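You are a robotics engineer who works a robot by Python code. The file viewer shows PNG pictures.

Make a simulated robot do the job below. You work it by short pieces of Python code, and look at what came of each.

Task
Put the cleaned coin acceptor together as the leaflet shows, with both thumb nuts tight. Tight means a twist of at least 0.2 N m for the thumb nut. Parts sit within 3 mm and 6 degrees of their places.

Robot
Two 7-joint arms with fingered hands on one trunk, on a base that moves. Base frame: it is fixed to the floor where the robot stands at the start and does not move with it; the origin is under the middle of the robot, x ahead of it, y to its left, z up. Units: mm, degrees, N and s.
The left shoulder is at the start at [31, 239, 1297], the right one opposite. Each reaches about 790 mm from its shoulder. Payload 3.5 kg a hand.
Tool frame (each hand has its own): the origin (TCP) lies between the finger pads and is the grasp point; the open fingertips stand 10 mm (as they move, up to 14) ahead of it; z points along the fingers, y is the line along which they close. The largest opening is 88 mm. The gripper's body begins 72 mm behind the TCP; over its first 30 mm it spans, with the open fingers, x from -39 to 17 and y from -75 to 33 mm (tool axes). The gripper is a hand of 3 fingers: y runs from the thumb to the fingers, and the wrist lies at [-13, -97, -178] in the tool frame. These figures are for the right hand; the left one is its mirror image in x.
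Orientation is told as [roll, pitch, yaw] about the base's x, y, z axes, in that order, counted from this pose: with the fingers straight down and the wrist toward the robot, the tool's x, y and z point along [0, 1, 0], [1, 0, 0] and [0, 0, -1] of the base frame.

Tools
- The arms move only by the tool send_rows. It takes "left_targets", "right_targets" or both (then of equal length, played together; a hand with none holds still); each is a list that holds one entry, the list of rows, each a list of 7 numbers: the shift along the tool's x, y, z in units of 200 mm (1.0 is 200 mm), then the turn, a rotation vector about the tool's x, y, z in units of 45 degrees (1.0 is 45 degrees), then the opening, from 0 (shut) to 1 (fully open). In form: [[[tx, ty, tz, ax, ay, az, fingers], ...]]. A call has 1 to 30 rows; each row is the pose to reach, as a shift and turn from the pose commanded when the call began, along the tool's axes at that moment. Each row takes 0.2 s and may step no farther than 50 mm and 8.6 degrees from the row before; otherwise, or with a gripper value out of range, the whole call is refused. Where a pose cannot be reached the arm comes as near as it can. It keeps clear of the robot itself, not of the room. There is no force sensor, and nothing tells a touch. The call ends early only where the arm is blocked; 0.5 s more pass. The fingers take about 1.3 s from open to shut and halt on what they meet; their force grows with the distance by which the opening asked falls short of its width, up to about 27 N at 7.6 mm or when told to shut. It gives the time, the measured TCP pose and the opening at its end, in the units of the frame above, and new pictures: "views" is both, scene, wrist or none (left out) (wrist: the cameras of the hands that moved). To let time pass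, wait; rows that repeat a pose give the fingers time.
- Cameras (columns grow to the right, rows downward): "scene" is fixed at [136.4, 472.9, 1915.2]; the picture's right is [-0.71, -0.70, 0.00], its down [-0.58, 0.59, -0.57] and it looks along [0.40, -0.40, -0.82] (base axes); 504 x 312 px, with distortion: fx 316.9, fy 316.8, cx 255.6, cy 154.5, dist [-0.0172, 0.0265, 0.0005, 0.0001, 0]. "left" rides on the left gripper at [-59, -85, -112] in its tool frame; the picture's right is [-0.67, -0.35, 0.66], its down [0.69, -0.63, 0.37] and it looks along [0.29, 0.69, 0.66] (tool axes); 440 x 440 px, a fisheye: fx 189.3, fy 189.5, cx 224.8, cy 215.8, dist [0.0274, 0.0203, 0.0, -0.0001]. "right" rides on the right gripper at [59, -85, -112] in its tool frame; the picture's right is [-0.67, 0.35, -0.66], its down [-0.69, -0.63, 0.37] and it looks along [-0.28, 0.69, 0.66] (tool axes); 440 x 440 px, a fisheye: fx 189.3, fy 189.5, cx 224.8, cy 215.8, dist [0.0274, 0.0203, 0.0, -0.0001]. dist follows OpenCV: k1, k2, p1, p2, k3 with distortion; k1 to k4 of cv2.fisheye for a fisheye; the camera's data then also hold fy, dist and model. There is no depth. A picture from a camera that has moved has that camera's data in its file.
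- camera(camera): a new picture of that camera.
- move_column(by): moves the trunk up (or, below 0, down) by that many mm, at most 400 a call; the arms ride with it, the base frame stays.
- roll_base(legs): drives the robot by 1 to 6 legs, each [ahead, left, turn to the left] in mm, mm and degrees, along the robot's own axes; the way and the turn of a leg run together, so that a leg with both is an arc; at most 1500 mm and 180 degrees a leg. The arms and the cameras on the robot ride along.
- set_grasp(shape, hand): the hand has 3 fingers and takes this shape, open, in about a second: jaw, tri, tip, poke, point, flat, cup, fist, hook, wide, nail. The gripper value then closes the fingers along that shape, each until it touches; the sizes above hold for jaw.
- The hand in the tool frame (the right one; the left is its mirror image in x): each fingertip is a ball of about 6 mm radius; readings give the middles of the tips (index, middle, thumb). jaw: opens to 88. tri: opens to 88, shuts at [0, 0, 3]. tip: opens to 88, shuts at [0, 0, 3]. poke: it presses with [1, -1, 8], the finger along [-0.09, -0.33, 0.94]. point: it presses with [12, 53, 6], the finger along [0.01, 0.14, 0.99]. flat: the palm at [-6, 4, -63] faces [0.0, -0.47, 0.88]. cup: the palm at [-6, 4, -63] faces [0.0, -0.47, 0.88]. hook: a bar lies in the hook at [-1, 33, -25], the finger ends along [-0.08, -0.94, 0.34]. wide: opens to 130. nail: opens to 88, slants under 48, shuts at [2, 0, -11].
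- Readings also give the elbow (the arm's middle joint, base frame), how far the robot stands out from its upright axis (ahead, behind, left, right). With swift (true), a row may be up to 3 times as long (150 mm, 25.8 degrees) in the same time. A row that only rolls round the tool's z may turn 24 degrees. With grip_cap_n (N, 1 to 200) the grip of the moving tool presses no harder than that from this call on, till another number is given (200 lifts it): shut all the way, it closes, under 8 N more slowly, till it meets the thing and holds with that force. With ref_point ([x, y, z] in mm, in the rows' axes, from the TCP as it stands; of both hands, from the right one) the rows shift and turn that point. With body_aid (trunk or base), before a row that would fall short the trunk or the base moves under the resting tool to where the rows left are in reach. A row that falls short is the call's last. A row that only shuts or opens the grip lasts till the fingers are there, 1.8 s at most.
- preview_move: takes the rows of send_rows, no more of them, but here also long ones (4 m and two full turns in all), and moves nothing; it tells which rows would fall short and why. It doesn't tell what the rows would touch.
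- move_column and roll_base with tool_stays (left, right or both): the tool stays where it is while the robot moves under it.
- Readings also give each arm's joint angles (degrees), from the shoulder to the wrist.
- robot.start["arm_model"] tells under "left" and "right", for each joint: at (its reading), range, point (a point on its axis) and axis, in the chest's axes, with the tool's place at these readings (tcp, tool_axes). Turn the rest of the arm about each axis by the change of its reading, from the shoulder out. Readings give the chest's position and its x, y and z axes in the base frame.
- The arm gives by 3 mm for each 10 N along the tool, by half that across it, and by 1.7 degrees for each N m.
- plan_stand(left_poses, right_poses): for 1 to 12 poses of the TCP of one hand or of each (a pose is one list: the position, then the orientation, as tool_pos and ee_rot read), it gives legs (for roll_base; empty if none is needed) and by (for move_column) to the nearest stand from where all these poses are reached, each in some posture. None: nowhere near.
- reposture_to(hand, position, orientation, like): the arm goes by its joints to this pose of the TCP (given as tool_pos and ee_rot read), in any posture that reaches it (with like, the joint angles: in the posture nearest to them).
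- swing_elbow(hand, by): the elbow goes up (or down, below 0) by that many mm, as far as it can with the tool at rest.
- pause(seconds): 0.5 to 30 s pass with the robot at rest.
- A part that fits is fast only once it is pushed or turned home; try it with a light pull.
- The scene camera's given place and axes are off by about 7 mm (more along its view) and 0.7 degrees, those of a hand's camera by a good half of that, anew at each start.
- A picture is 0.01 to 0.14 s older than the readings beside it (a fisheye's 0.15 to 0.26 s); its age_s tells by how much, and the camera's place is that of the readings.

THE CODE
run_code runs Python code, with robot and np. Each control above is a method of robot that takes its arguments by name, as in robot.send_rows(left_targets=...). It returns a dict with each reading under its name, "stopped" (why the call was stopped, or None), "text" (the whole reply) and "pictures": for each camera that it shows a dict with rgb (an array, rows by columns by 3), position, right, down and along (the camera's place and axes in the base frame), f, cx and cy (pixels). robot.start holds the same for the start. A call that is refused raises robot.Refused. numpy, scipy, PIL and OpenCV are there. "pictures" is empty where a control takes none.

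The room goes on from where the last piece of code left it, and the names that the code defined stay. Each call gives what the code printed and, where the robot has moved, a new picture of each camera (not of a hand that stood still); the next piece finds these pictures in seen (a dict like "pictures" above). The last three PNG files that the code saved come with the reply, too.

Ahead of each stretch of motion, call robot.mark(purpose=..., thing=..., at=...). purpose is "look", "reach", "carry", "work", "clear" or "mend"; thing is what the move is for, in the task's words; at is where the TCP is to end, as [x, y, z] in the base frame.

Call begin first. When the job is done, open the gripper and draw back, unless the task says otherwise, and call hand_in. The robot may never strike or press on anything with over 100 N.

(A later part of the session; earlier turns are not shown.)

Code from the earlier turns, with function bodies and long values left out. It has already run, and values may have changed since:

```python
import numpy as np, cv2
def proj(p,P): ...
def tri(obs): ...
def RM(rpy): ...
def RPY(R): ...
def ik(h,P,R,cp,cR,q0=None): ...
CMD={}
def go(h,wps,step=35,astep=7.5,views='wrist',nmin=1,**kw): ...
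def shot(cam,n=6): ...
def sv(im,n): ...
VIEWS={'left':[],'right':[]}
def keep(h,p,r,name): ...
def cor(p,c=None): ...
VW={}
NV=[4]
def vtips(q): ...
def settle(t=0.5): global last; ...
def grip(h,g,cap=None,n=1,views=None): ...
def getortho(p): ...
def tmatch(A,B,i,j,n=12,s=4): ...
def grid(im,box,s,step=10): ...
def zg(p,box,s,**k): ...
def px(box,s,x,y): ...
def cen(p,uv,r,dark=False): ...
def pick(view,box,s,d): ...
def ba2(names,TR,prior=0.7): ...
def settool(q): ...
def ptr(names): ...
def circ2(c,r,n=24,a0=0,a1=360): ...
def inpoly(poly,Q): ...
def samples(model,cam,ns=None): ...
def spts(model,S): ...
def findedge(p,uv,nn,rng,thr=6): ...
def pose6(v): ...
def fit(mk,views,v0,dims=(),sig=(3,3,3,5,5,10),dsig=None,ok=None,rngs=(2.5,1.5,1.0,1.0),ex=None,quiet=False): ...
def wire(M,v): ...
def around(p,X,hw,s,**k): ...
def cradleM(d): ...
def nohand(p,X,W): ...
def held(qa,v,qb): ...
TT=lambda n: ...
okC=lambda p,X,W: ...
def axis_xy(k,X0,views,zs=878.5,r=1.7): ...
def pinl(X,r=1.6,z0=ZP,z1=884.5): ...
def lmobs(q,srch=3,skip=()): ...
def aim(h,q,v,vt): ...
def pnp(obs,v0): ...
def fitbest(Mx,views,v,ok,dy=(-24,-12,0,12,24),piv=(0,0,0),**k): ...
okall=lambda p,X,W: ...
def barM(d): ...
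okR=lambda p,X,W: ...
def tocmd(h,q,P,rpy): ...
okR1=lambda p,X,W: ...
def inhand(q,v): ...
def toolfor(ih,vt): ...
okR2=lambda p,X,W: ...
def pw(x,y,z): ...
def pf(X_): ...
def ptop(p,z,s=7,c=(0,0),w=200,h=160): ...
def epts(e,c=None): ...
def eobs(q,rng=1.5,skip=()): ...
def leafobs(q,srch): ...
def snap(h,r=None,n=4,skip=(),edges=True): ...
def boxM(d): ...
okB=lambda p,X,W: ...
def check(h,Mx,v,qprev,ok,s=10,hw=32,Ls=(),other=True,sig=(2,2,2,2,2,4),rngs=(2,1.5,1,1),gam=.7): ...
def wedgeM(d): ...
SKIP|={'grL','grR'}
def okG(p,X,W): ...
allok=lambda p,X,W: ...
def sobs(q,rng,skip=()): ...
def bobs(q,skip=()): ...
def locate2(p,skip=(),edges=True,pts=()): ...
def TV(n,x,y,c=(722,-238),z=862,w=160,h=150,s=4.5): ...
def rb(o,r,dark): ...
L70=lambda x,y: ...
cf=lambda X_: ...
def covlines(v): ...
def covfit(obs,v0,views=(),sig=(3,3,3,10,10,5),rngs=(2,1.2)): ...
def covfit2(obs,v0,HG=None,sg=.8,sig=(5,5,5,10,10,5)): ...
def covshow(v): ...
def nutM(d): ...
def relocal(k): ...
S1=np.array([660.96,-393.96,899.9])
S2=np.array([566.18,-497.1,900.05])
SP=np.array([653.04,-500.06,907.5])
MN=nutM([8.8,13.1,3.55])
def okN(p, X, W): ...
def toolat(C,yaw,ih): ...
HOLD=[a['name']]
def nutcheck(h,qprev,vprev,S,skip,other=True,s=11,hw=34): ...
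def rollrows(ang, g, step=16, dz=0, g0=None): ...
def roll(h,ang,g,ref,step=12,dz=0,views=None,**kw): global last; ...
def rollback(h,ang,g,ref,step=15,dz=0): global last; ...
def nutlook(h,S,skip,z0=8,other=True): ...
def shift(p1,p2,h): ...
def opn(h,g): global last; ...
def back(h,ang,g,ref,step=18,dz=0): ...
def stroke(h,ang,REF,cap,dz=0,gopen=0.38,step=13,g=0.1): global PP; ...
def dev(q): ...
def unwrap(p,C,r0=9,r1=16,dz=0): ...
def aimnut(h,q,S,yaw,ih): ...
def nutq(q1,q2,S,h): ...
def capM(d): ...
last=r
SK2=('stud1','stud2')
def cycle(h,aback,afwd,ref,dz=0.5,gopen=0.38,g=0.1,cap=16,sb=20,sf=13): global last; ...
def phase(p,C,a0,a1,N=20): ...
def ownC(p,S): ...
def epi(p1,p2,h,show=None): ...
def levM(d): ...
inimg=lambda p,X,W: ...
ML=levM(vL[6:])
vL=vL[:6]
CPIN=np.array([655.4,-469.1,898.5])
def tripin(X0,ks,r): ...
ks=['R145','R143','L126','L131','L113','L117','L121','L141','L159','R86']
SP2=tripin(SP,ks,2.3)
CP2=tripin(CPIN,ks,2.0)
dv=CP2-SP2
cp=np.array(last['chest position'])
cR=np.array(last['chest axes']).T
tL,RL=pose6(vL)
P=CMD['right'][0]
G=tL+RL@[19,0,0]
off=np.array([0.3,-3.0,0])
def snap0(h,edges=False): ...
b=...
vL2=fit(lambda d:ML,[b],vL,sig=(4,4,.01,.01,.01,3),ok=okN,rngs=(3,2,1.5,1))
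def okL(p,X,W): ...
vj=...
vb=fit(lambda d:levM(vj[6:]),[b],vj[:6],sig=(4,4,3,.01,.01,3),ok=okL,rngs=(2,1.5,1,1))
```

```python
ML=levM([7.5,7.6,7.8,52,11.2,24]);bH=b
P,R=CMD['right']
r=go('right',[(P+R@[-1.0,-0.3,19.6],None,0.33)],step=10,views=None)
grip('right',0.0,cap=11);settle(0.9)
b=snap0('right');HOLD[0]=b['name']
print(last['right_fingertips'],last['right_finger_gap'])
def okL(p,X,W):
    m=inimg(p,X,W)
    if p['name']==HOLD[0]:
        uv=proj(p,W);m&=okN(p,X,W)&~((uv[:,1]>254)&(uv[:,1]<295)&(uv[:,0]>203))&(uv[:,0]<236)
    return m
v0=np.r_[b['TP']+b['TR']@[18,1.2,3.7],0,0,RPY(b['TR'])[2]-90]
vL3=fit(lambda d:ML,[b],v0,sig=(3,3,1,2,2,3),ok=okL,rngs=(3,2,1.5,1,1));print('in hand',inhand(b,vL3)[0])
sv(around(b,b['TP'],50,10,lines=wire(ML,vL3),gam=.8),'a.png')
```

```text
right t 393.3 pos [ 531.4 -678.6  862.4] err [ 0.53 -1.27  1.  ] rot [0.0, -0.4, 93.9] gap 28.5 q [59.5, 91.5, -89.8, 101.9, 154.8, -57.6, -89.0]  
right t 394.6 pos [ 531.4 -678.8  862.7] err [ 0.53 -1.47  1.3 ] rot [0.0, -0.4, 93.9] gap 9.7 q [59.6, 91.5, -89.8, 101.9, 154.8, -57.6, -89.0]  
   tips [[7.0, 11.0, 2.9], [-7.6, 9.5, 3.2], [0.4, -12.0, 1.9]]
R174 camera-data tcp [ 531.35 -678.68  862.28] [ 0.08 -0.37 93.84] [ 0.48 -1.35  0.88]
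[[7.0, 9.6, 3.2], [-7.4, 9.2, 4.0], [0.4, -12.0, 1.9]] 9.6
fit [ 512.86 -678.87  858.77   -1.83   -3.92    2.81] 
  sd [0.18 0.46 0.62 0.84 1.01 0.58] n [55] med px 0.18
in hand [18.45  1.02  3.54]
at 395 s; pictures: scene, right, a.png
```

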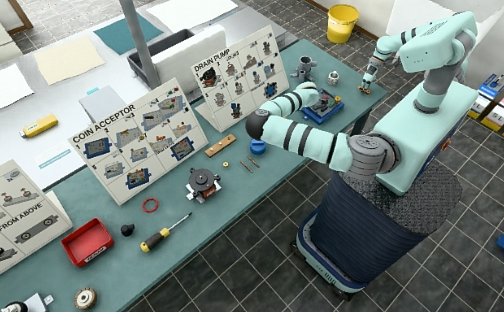

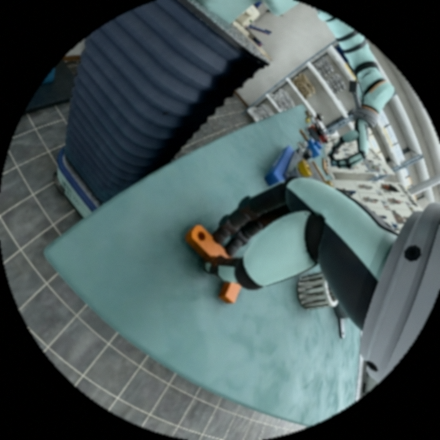

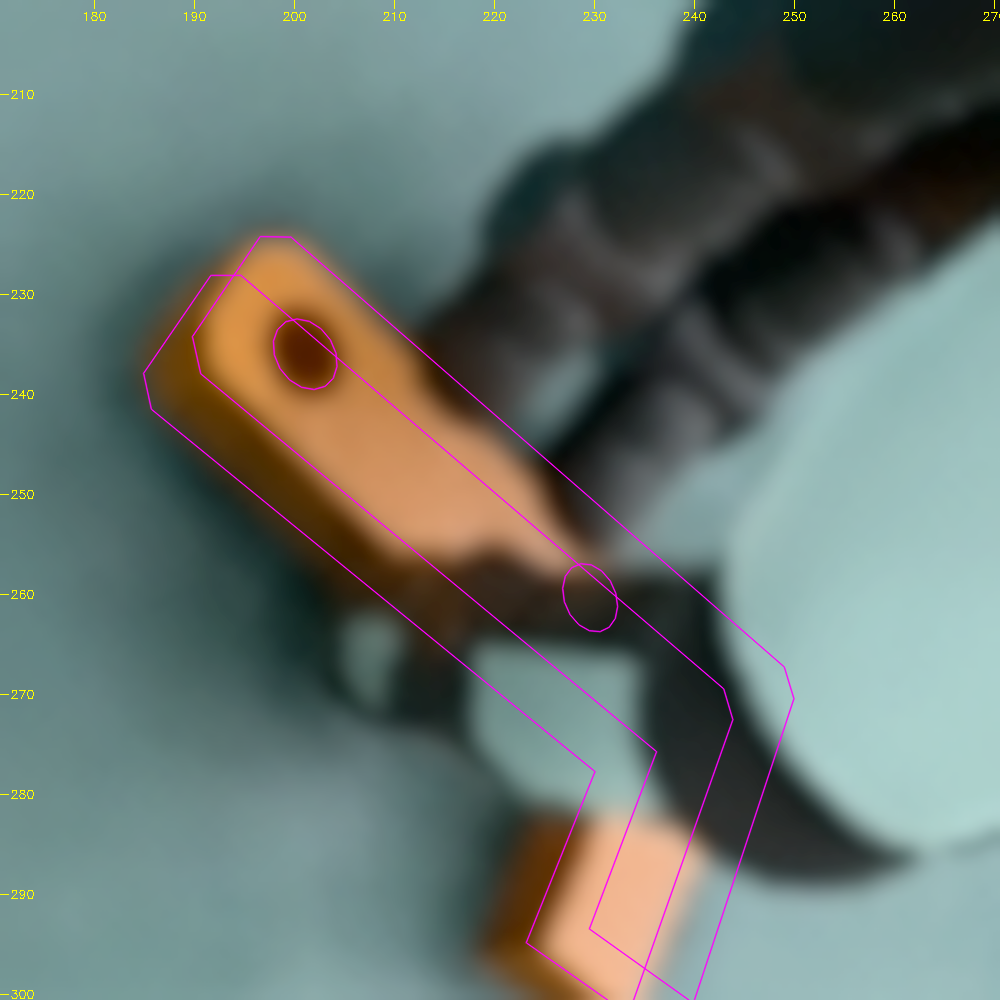

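```python
def okL(p,X,W):
    m=inimg(p,X,W)
    if p['name']==HOLD[0]:
        uv=proj(p,W);u,v=uv.T
        m&=((u<210)&(v<257))|((v>284)&(u<243)&(v>284+(u-234)*0.6))
    return m
best=[]
for dz in (3,4.5):
  for dyaw in (-3,0,3):
    v0=np.r_[b['TP']+b['TR']@[18,1.2,dz],0,0,RPY(b['TR'])[2]-90+dyaw]
    v=fit(lambda d:ML,[b],v0,sig=(3,3,1,2,1,3),ok=okL,rngs=(3,2,1.5,1,1),quiet=True);print(v,inhand(b,v)[0]);best.append(v)
vL3=best[1]
sv(np.hstack([around(b,b['TP']+b['TR']@[-6,-4,4],50,9,lines=wire(ML,v),gam=.8) for v in (best[1],best[3])]),'a.png')
```

```text
[ 513.2  -678.05  857.92   -1.18    0.13   -0.34] [18.06  1.81  4.39]
[ 513.44 -677.43  856.81    0.09    0.69    4.38] [17.77  2.41  5.51]
[ 513.47 -677.08  856.4    -0.24    0.54    4.32] [17.72  2.75  5.93]
[ 513.23 -678.06  857.83   -1.87    0.11   -0.6 ] [18.03  1.8   4.49]
[ 513.24 -678.04  857.82   -1.02    0.19   -0.2 ] [18.02  1.82  4.5 ]
[ 513.73 -676.66  855.8     0.19   -0.16    3.71] [17.43  3.15  6.53]
at 395 s; pictures: a.png
```

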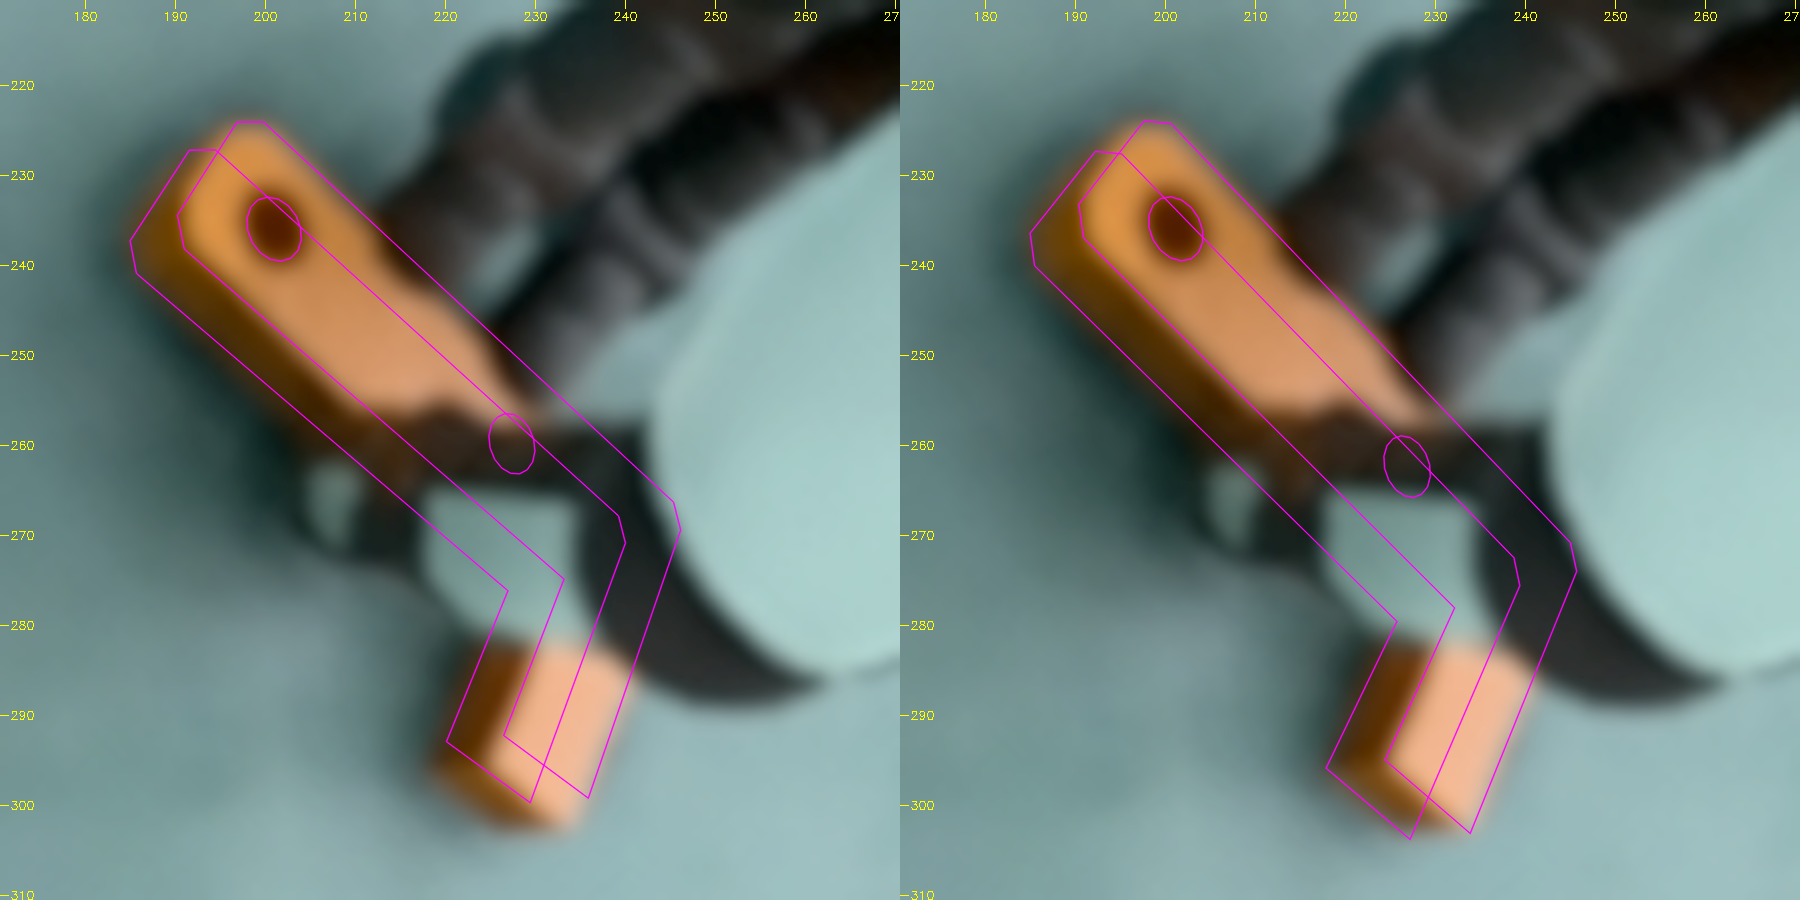

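```python
vL3=best[4];bL=b;ihL=inhand(b,vL3)
LT=np.r_[SP2[:2]+[0.0,0.1],899.0,0,0,86.1]
Pt,Rt=toolfor(ihL,np.r_[LT[:2],920.5,0,0,LT[5]]);yt=RPY(Rt)[2]%360;print(Pt,RPY(Rt))
Pc=Pt-np.array([1.0,-3.0,0.5])
robot.mark(purpose='carry',thing='lever',at=[654,-482,903])
P=CMD['right'][0]
r=go('right',[(P+[0,0,14],None),(P+[8,12,55],[0,0,98]),((590,-585,945),[0,0,138]),(Pc+[-8,-12,14],[0,0,yt-5]),(Pc,[0,0,yt])],step=22,astep=6.5,views=None)
settle(0.6)
SK3=('stud1','stud2','post')
a=snap('left',skip=SK3);b=snap('right',skip=SK3);HOLD[0]=b['name']
vp=held((bL['TP'],bL['TR']),vL3,(b['TP'],b['TR']));print('expected',vp)
print(last['right_fingertips'],last['right_finger_gap'])
PLn=[[SP2,SP2-[0,0,15]],[CP2,CP2-[0,0,6]]]
sv(np.hstack([around(p,vp[:3]+[3,20,-8],45,9,lines=wire(ML,vp)+PLn,gam=.8) for p in (a,b)]),'b.png')
sv(np.hstack([cv2.resize(a['rgb'],None,fx=2,fy=2,interpolation=cv2.INTER_CUBIC),cv2.resize(b['rgb'],None,fx=2,fy=2,interpolation=cv2.INTER_CUBIC)]),'a.png')
```

```text
[ 655.09 -481.79  925.01] [  -0.19   -1.38 -179.86]
right t 400.0 pos [ 653.9 -481.3  923.3] err [-0.19 -2.51 -1.21] rot [-0.2, -0.1, -179.9] gap 9.6 q [85.6, 39.6, -88.2, 68.3, 163.3, -124.5, -94.1]  
L175 n 51 vis tcp [ 641.73 -307.04  928.33] [  0.07  -0.07 -35.  ] | vis-cmd [ 1.73 -4.04  0.33] vis-read [0.83 0.46 0.13]
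   lm {'tabL': [0.0, 0.2]} {'front': -0.1, 'back': 0.1, 'rshort': -0.0, 'rwall': -1.3, 'bback': 0.1} {'cradle': 0.21, 'red': 0.35, 'green': 0.43}
R176 n 0 vis tcp [ 655.15 -482.68  923.09] [ -0.03  -0.12 179.98] | vis-cmd [ 1.06 -3.89 -1.43] vis-read [ 1.25 -1.48 -0.21]
   lm {'tabR': [0.1, 0.1]} {'front': -0.0, 'rshort': 0.1, 'rwall': -0.1} {}
expected [ 653.31 -500.69  918.58   -1.26    0.07   85.94]
[[7.0, 9.6, 3.2], [-7.2, 8.8, 4.3], [0.4, -12.0, 1.9]] 8.5
at 401 s; pictures: scene, right, b.png, a.png
```

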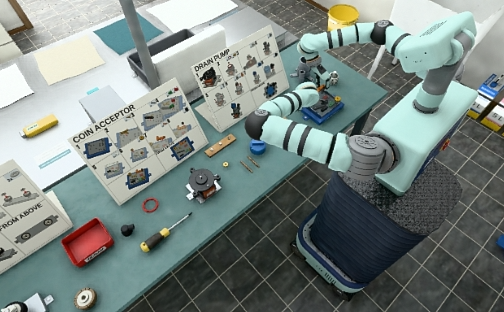

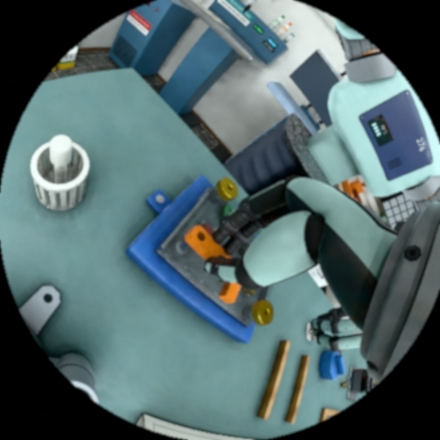

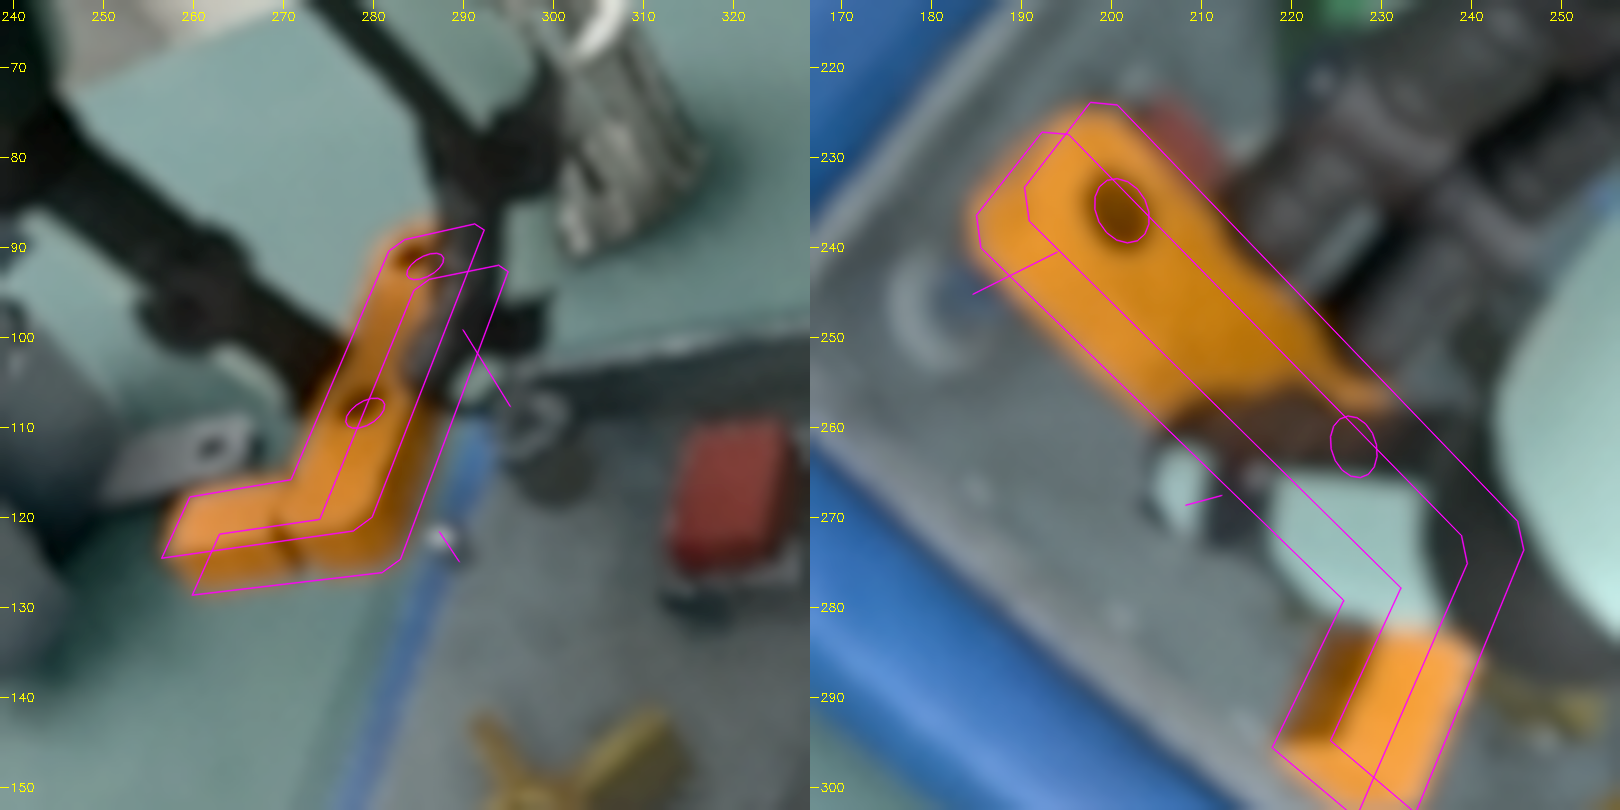

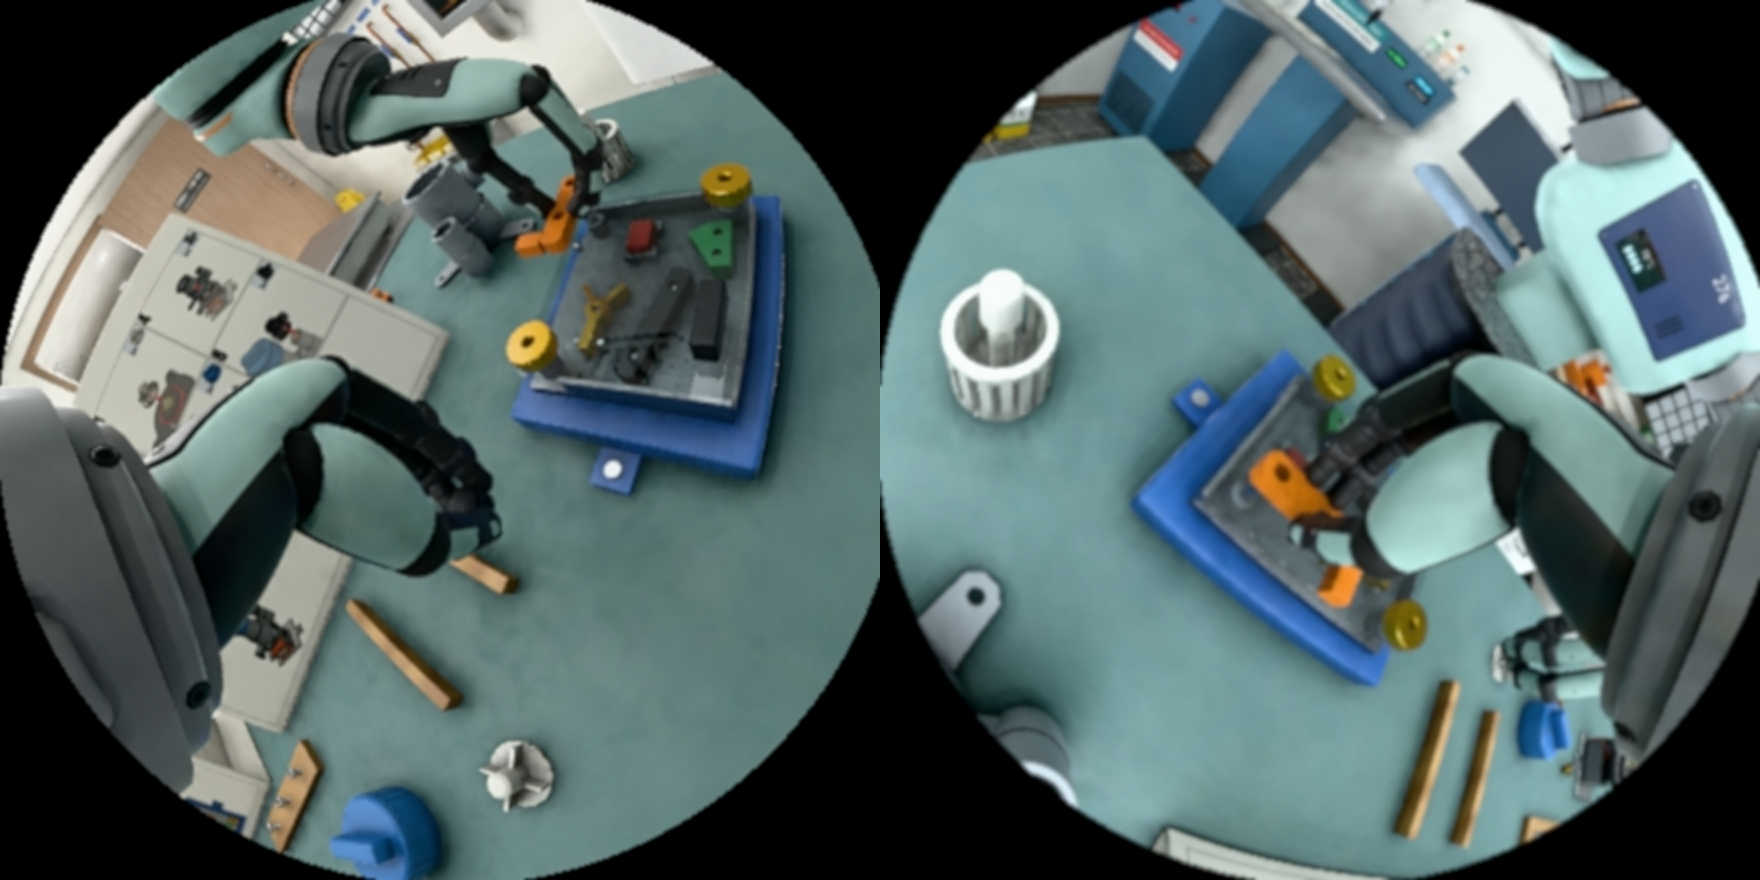

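```python
vs=[VW[k] for k in ['L126','L131','L113','L117','R145','L141','R86']]
def bossM(d): return dict(out=circ2((0,0),d[0],24),H=0.01,holes=[])
def okBoss(p,X,W):
    v=p['position'][:2]-SP2[:2];v/=np.linalg.norm(v);return X[:,:2]@v>-3
vBo=fit(bossM,vs,[*SP2[:2],888.5,0,0,0],dims=[6],sig=(1,1,2,.01,.01,.01),dsig=[1],ok=okBoss);MBo=bossM(vBo[6:]);vBo=vBo[:6]
vNA=fit(lambda d:MN,[VW[k] for k in ['L141','L159','L167','R158','R166','R170','R132']],[*(S1+[0,0,5]),0,0,0],sig=(2,2,2,.01,.01,.01))
vNBf=fit(lambda d:MN,[VW[k] for k in ['L172','L175','L167','R158','R166','R170']],[*(S2+[0,0,5]),0,0,0],sig=(2,2,2,.01,.01,.01))
def extrapts(q,boss=True,nuts=(True,True)):
    pts=[]
    for M_,v_,ok_,use in ((MN,vNA,None,nuts[0]),(MN,vNBf,None,nuts[1]),(MBo,vBo,okBoss,boss)):
        if not use: continue
        v=fit(lambda d:M_,[q],v_,sig=(2,2,.01,.01,.01,.01),ok=ok_,quiet=True);pts.append((v_[:3],proj(q,v[:3])));print('   off',(v[:3]-v_[:3]).round(2))
    return pts
def raw(q): return [p for p in VIEWS[q['hand']] if p['name']==q['name']][0]
pts=extrapts(b)
b=locate2(raw(b),SKIP|set(SK3),True,pts);extrapts(b)
sv(np.hstack([around(b,vNA[:3],22,12,lines=wire(MN,vNA),gam=.7),around(b,vNBf[:3],22,12,lines=wire(MN,vNBf),gam=.7),around(b,vBo[:3],22,12,lines=wire(MBo,vBo),gam=.7)]),'a.png')
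sv(np.hstack([around(p,vBo[:3],16,12,lines=wire(MBo,vBo),gam=.9) for p in vs[:5]]),'c.png')
```

```text
fit [ 652.59 -499.92  887.68   -0.     -0.      0.      6.23] 
  sd [0.05 0.05 0.14 0.01 0.01 0.01 0.04] n [15, 16, 16, 14, 16, 16, 11] med px 0.183
fit [ 660.91 -393.96  904.98    0.     -0.     -0.  ] 
  sd [0.06 0.04 0.05 0.01 0.01 0.01] n [59, 60, 60, 62, 62, 62, 61] med px 0.144
fit [ 566.54 -497.02  904.63   -0.     -0.      0.  ] 
  sd [0.05 0.04 0.06 0.01 0.01 0.01] n [61, 61, 61, 60, 60, 59] med px 0.183
   off [ 0.59 -1.24 -0.  ]
   off [ 1.69 -0.39 -0.  ]
   off [ 1.28 -0.11 -0.  ]
R176 n 0 vis tcp [ 653.9  -482.67  923.47] [ -0.09   0.04 179.99] | vis-cmd [-0.19 -3.88 -1.04] vis-read [-0.   -1.47  0.17]
   lm {'tabR': [-0.5, 0.6]} {'front': -0.1, 'back': 0.2, 'rshort': 0.0, 'rwall': -0.1} {}
   off [-0.5  -0.73 -0.  ]
   off [ 0.46  0.09 -0.  ]
   off [-0.    0.06 -0.  ]
at 401 s; pictures: a.png, c.png
```

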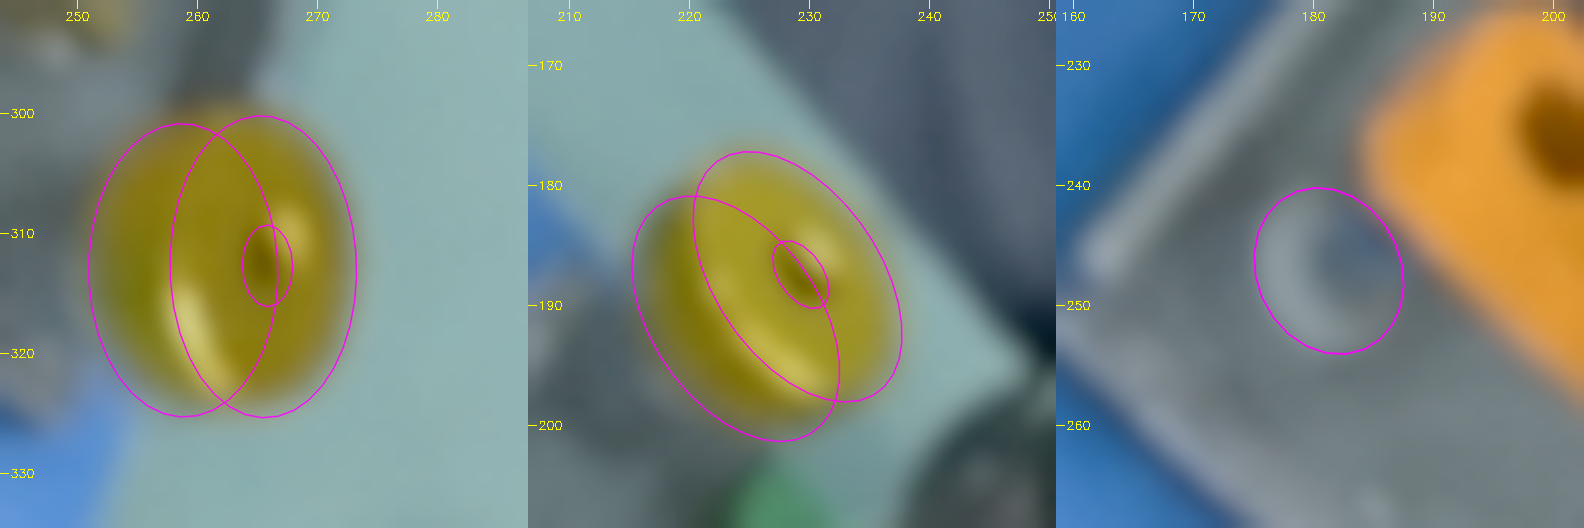

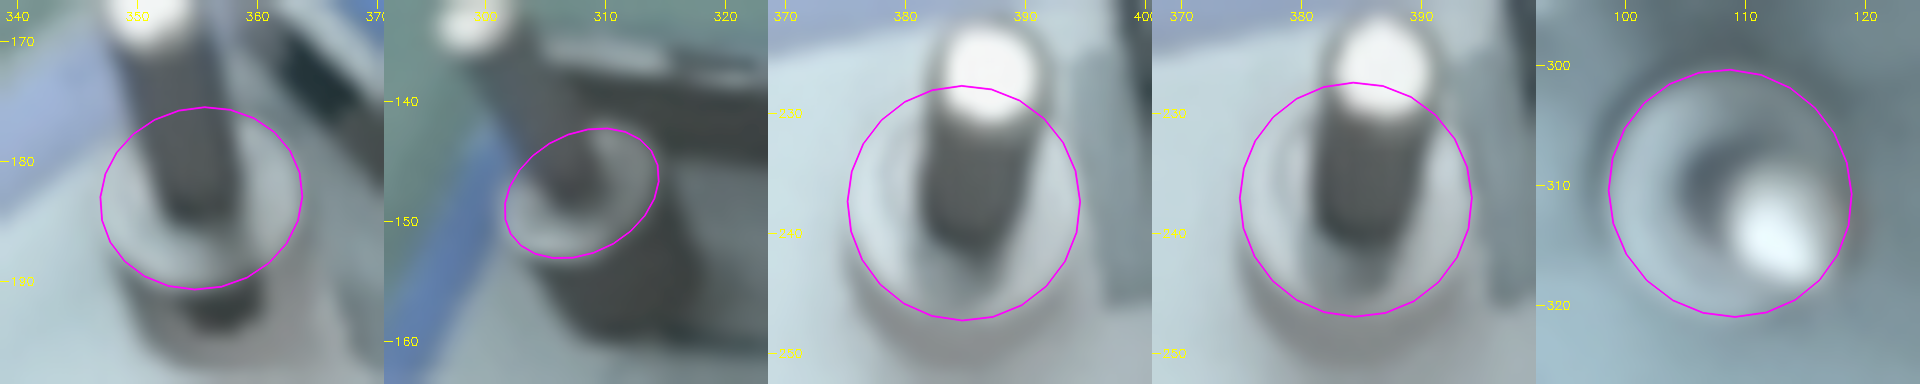

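```python
POST=np.array([652.95,-499.9,907.4])
def okL(p,X,W):
    m=inimg(p,X,W);uv=proj(p,W);u,v=uv.T
    if p['hand']=='right': m&=(((u<210)&(v<257))|((v>284)&(u<243)&(v>284+(u-234)*0.6)))
    else: m&=(X[:,0]>27)|((X[:,0]<6)&(X[:,1]<1.5)&(X[:,2]>-1))
    return m
def levcheck(qprev,vprev,fresh=True):
    global a,b
    if fresh:
        a=snap('left',skip=SK3);b=snap('right',skip=SK3)
        try: b=locate2(raw(b),SKIP|set(SK3),True,extrapts(b,boss=fresh!='noboss'))
        except Exception as e: print('E',e)
    HOLD[0]=b['name']
    vp=held((qprev['TP'],qprev['TR']),vprev,(b['TP'],b['TR']));print('expected',vp)
    v=fit(lambda d:ML,[b,a],vp,sig=(1.5,1.5,1.5,2,2,3),ok=okL,rngs=(2,1.5,1,1))
    t,R=pose6(v);print('in hand',inhand(b,v)[0],'| end hole (bottom) - post',t+R@[0,0,-7.5]-POST,'| mid hole (bottom) - pin',t+R@[30.3,0,-7.5]-CP2,last['right_fingertips'])
    sv(np.hstack([around(p,v[:3]+[3,20,-6],45,9,lines=wire(ML,v)+PLn,gam=.8) for p in (a,b)]),'b.png')
    return v
vL4=levcheck(bL,vL3,False);b4=b
```

```text
expected [ 652.08 -500.68  918.94   -1.42   -0.01   85.95]
fit [ 653.67 -501.22  920.01    0.07    0.56   87.2 ] 
  sd [0.1  0.06 0.13 0.36 0.21 0.18] n [70, 113] med px 0.201
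in hand [18.56  0.23  3.43] | end hole (bottom) - post [ 0.71 -1.4   5.11] | mid hole (bottom) - pin [-0.14 -1.76 14.59] [[7.0, 9.6, 3.2], [-7.2, 8.8, 4.3], [0.4, -12.0, 1.9]]
at 401 s; pictures: b.png
```

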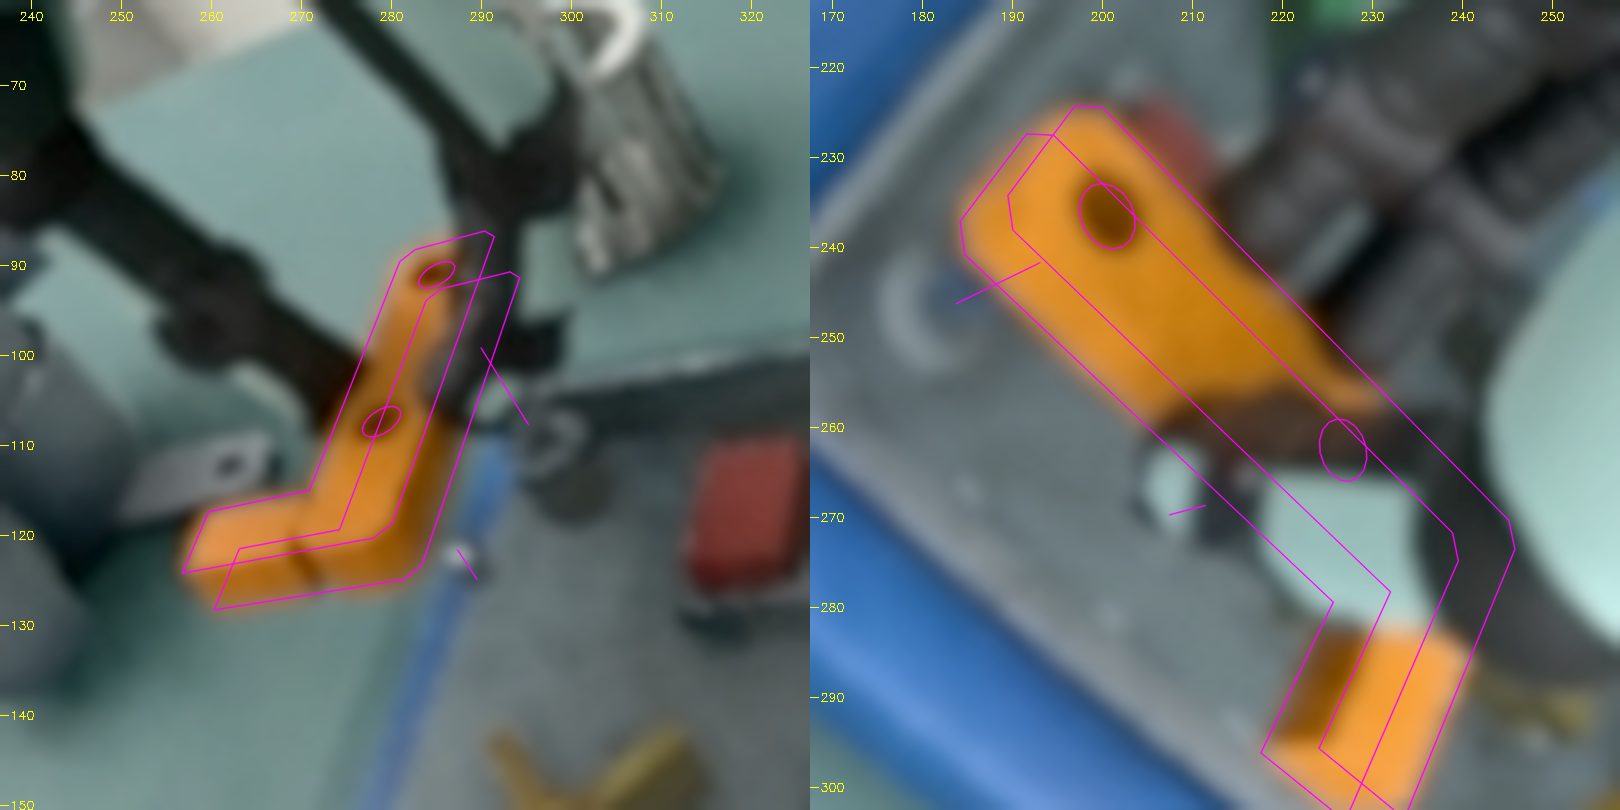

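```python
vt=np.r_[POST[0],POST[1]+0.1,POST[2]+7.5+1.6,vL4[3],vL4[4],85.9]
Pn,Rn=aim('right',b4,vL4,vt)
r=go('right',[(Pn,Rn)],views=None);settle(0.6)
vL5=levcheck(b4,vL4);b5=b
```

```text
right t 401.0 pos [ 653.9 -479.9  919.9] err [ 0.11 -2.53 -1.11] rot [-0.1, -0.4, 179.1] gap 8.5 q [85.2, 39.3, -88.1, 67.9, 163.0, -123.8, -93.8]  
L177 n 51 vis tcp [ 641.66 -307.08  928.4 ] [  0.07  -0.07 -35.  ] | vis-cmd [ 1.66 -4.08  0.4 ] vis-read [0.76 0.42 0.2 ]
   lm {'tabL': [0.0, 0.3]} {'front': -0.2, 'back': 0.1, 'rshort': -0.0, 'rwall': -1.3, 'bback': 0.0} {'cradle': 0.18, 'red': 0.17, 'green': 0.39}
R178 n 0 vis tcp [ 654.64 -481.15  919.35] [ -0.05  -0.12 179.01] | vis-cmd [ 0.85 -3.78 -1.66] vis-read [ 0.64 -1.05 -0.55]
   lm {'tabR': [-0.0, 0.0]} {'front': 0.0, 'rshort': 0.1, 'rwall': -0.1} {}
   off [ 0.36 -1.62 -0.  ]
   off [ 1.86 -0.27 -0.  ]
   off [ 1.16 -0.09  0.  ]
R178 n 0 vis tcp [ 653.66 -481.26  920.07] [ -0.16   0.   178.93] | vis-cmd [-0.13 -3.88 -0.93] vis-read [-0.34 -1.16  0.17]
   lm {'tabR': [-0.8, 0.7]} {'front': -0.1, 'back': 0.2, 'rshort': 0.2, 'rwall': -0.1} {}
expected [ 653.08 -499.8   916.59    0.11    0.5    86.13]
fit [ 653.05 -499.76  916.84   -0.27    1.27   85.93] 
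  sd [0.09 0.06 0.11 0.34 0.18 0.17] n [71, 114] med px 0.156
in hand [18.52  0.26  3.18] | end hole (bottom) - post [ 0.12 -0.03  1.95] | mid hole (bottom) - pin [-0.06 -0.44 11.05] [[7.0, 9.6, 3.2], [-7.2, 8.8, 4.3], [0.4, -12.0, 1.9]]
at 402 s; pictures: scene, right, b.png
```

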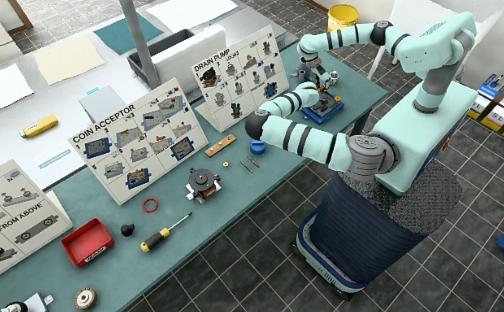

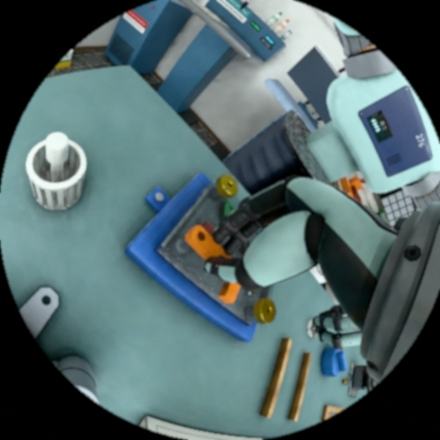

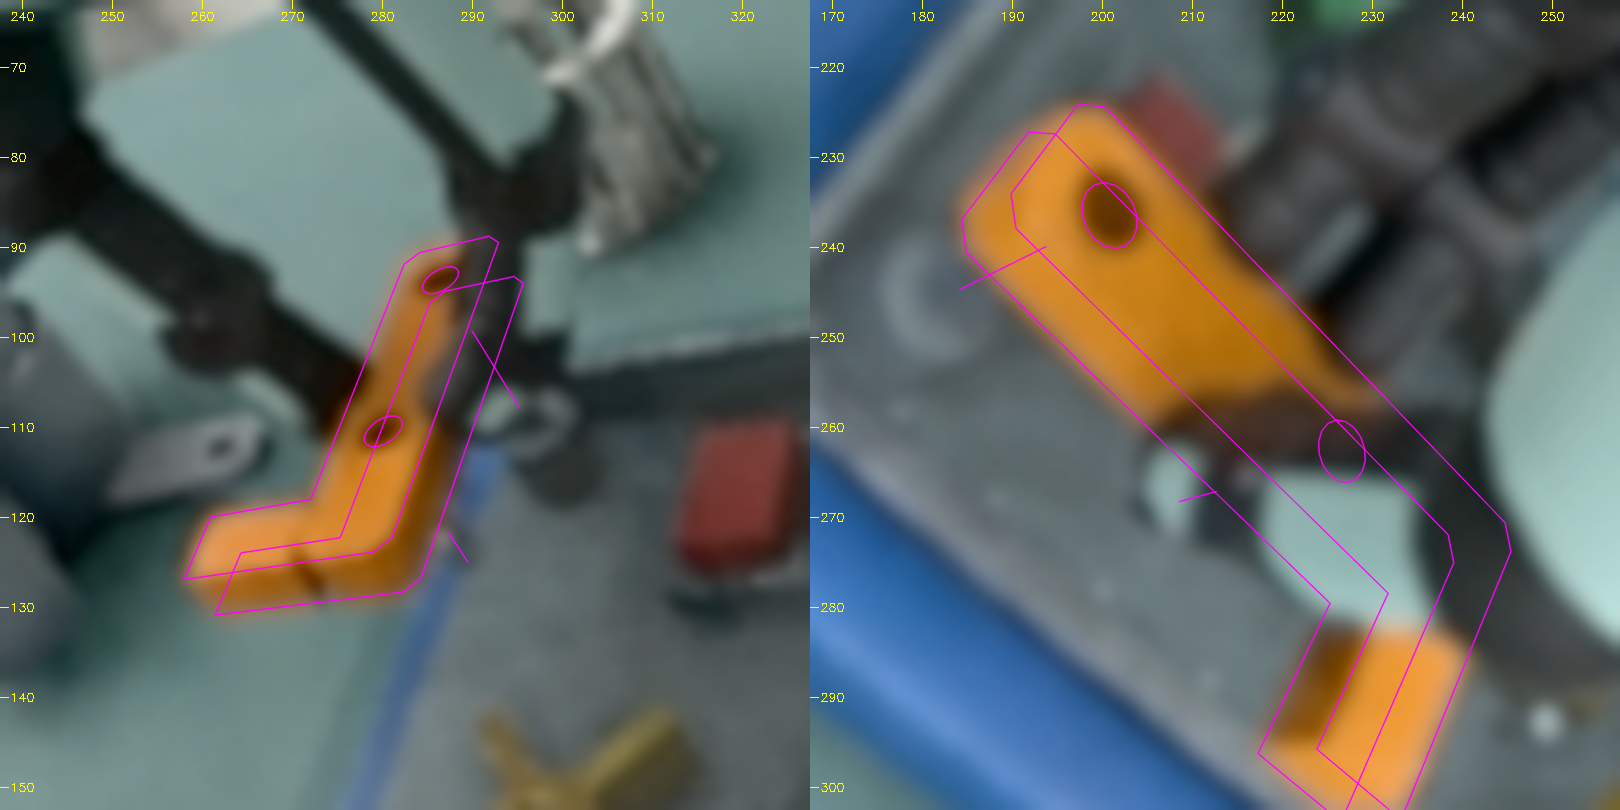

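```python
P,R=CMD['right']
r=go('right',[(P+[0,0.1,-5.2],None)],step=2,views=None);settle(0.6)
vL6=levcheck(b5,vL5);b6=b
```

```text
right t 402.9 pos [ 653.2 -480.9  916.1] err [-0.59 -3.63  0.29] rot [-0.1, -0.3, 179.0] gap 8.3 q [84.6, 38.9, -87.9, 67.2, 162.4, -123.7, -94.3]  
L179 n 51 vis tcp [ 641.57 -306.99  928.45] [  0.06  -0.07 -34.99] | vis-cmd [ 1.57 -3.99  0.45] vis-read [-0.43  0.31 -0.85]
   lm {'tabL': [0.0, 0.3]} {'front': -0.2, 'back': 0.2, 'rshort': -0.0, 'rwall': -1.2, 'bback': -0.1} {'cradle': 0.18, 'red': 0.43, 'green': 0.39}
R180 n 0 vis tcp [ 655.84 -481.75  915.97] [ -0.04  -0.29 178.85] | vis-cmd [ 2.05 -4.48  0.17] vis-read [ 2.64 -0.85 -0.23]
   lm {'tabR': [0.0, 0.2]} {'front': 0.1, 'rshort': 0.1, 'rwall': -0.1} {}
   off [ 0.99 -0.41 -0.  ]
   off [ 0.66  0.35 -0.  ]
   off [ 0.85 -0.18  0.  ]
R180 n 0 vis tcp [ 655.19 -481.7   916.04] [ -0.1   -0.16 178.96] | vis-cmd [ 1.4  -4.43  0.23] vis-read [ 1.99 -0.8  -0.16]
   lm {'tabR': [-0.1, 0.4]} {'front': -0.1, 'rshort': 0.1, 'rwall': -0.1} {}
expected [ 654.58 -500.21  912.83   -0.11    1.34   85.96]
fit [ 653.44 -499.92  911.57    0.42    0.95   84.75] 
  sd [0.1  0.06 0.13 0.33 0.21 0.19] n [70, 112] med px 0.162
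in hand [18.25  1.41  4.44] | end hole (bottom) - post [ 0.42 -0.14 -3.33] | mid hole (bottom) - pin [ 0.86 -0.6   5.95] [[7.0, 11.2, 4.1], [-7.4, 9.3, 3.2], [0.4, -12.0, 1.9]]
at 403 s; pictures: scene, right, b.png
```

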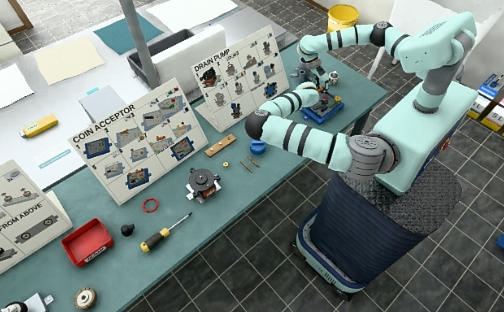

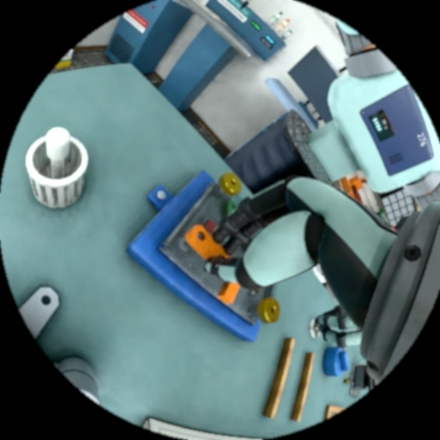

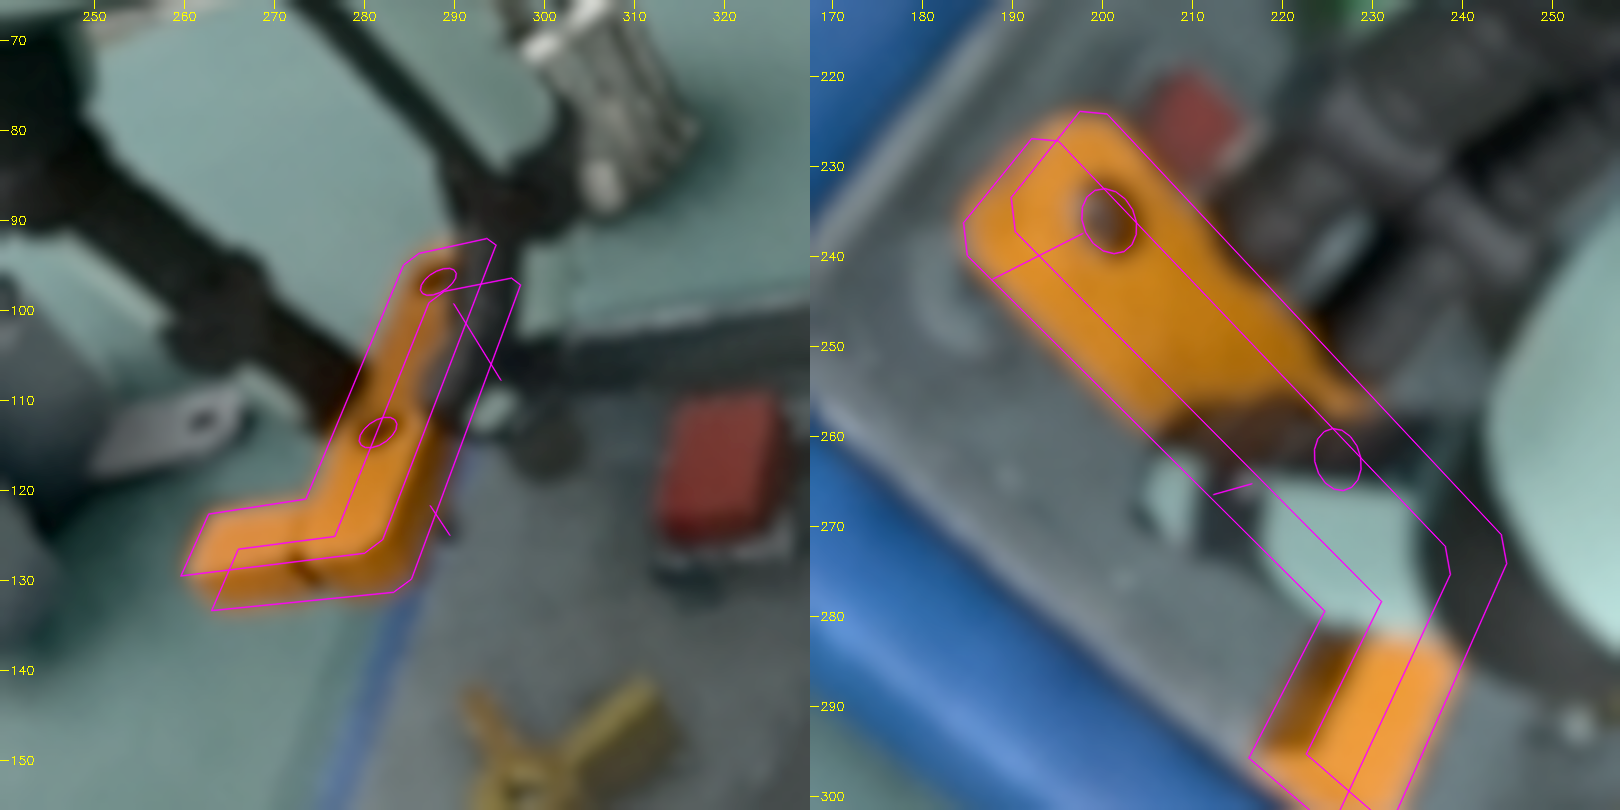

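```python
P,R=CMD['right']
r=go('right',[(P+[-0.7,0.2,-4.5],None)],step=2.3,views=None);settle(0.6)
vL7=levcheck(b6,vL6,'noboss');b7=b
```

```text
right t 404.2 pos [ 653.  -479.2  911.2] err [-0.09 -2.13 -0.11] rot [0.0, -0.4, 179.0] gap 8.3 q [84.2, 38.6, -87.8, 66.9, 161.9, -123.4, -94.5]  
L181 n 51 vis tcp [ 641.6  -307.08  928.4 ] [  0.07  -0.08 -35.01] | vis-cmd [ 1.6  -4.08  0.4 ] vis-read [-0.5   0.32 -0.9 ]
   lm {'tabL': [0.0, 0.3]} {'front': -0.2, 'back': 0.1, 'rshort': -0.0, 'rwall': -1.3, 'bback': -0.0} {'cradle': 0.19, 'red': 0.38, 'green': 0.41}
R182 n 0 vis tcp [ 654.69 -480.97  910.01] [  0.11  -0.27 179.03] | vis-cmd [ 1.6  -3.89 -1.3 ] vis-read [ 1.69 -1.77 -1.39]
   lm {'tabR': [0.1, 0.1]} {'front': -0.0, 'rshort': -0.1, 'rwall': 0.1} {}
   off [ 0.63 -2.34 -0.  ]
   off [ 1.92 -0.34 -0.  ]
R182 n 0 vis tcp [ 655.29 -481.03  911.19] [ -0.02  -0.15 179.02] | vis-cmd [ 2.21 -3.96 -0.11] vis-read [ 2.29 -1.83 -0.21]
   lm {'tabR': [0.0, 0.0]} {'front': -0.2, 'rshort': 0.1, 'rwall': -0.1} {}
expected [ 653.56 -499.26  906.75    0.4     1.03   84.81]
fit [ 653.54 -499.81  907.01   -0.49    0.93   84.88] 
  sd [0.08 0.06 0.1  0.35 0.18 0.17] n [73, 115] med px 0.153
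in hand [18.81  1.43  4.18] | end hole (bottom) - post [ 0.64 -0.04 -7.89] | mid hole (bottom) - pin [ 1.01 -0.49  1.4 ] [[7.0, 10.3, 3.4], [-7.4, 9.3, 3.2], [0.4, -12.0, 1.9]]
at 405 s; pictures: scene, right, b.png
```

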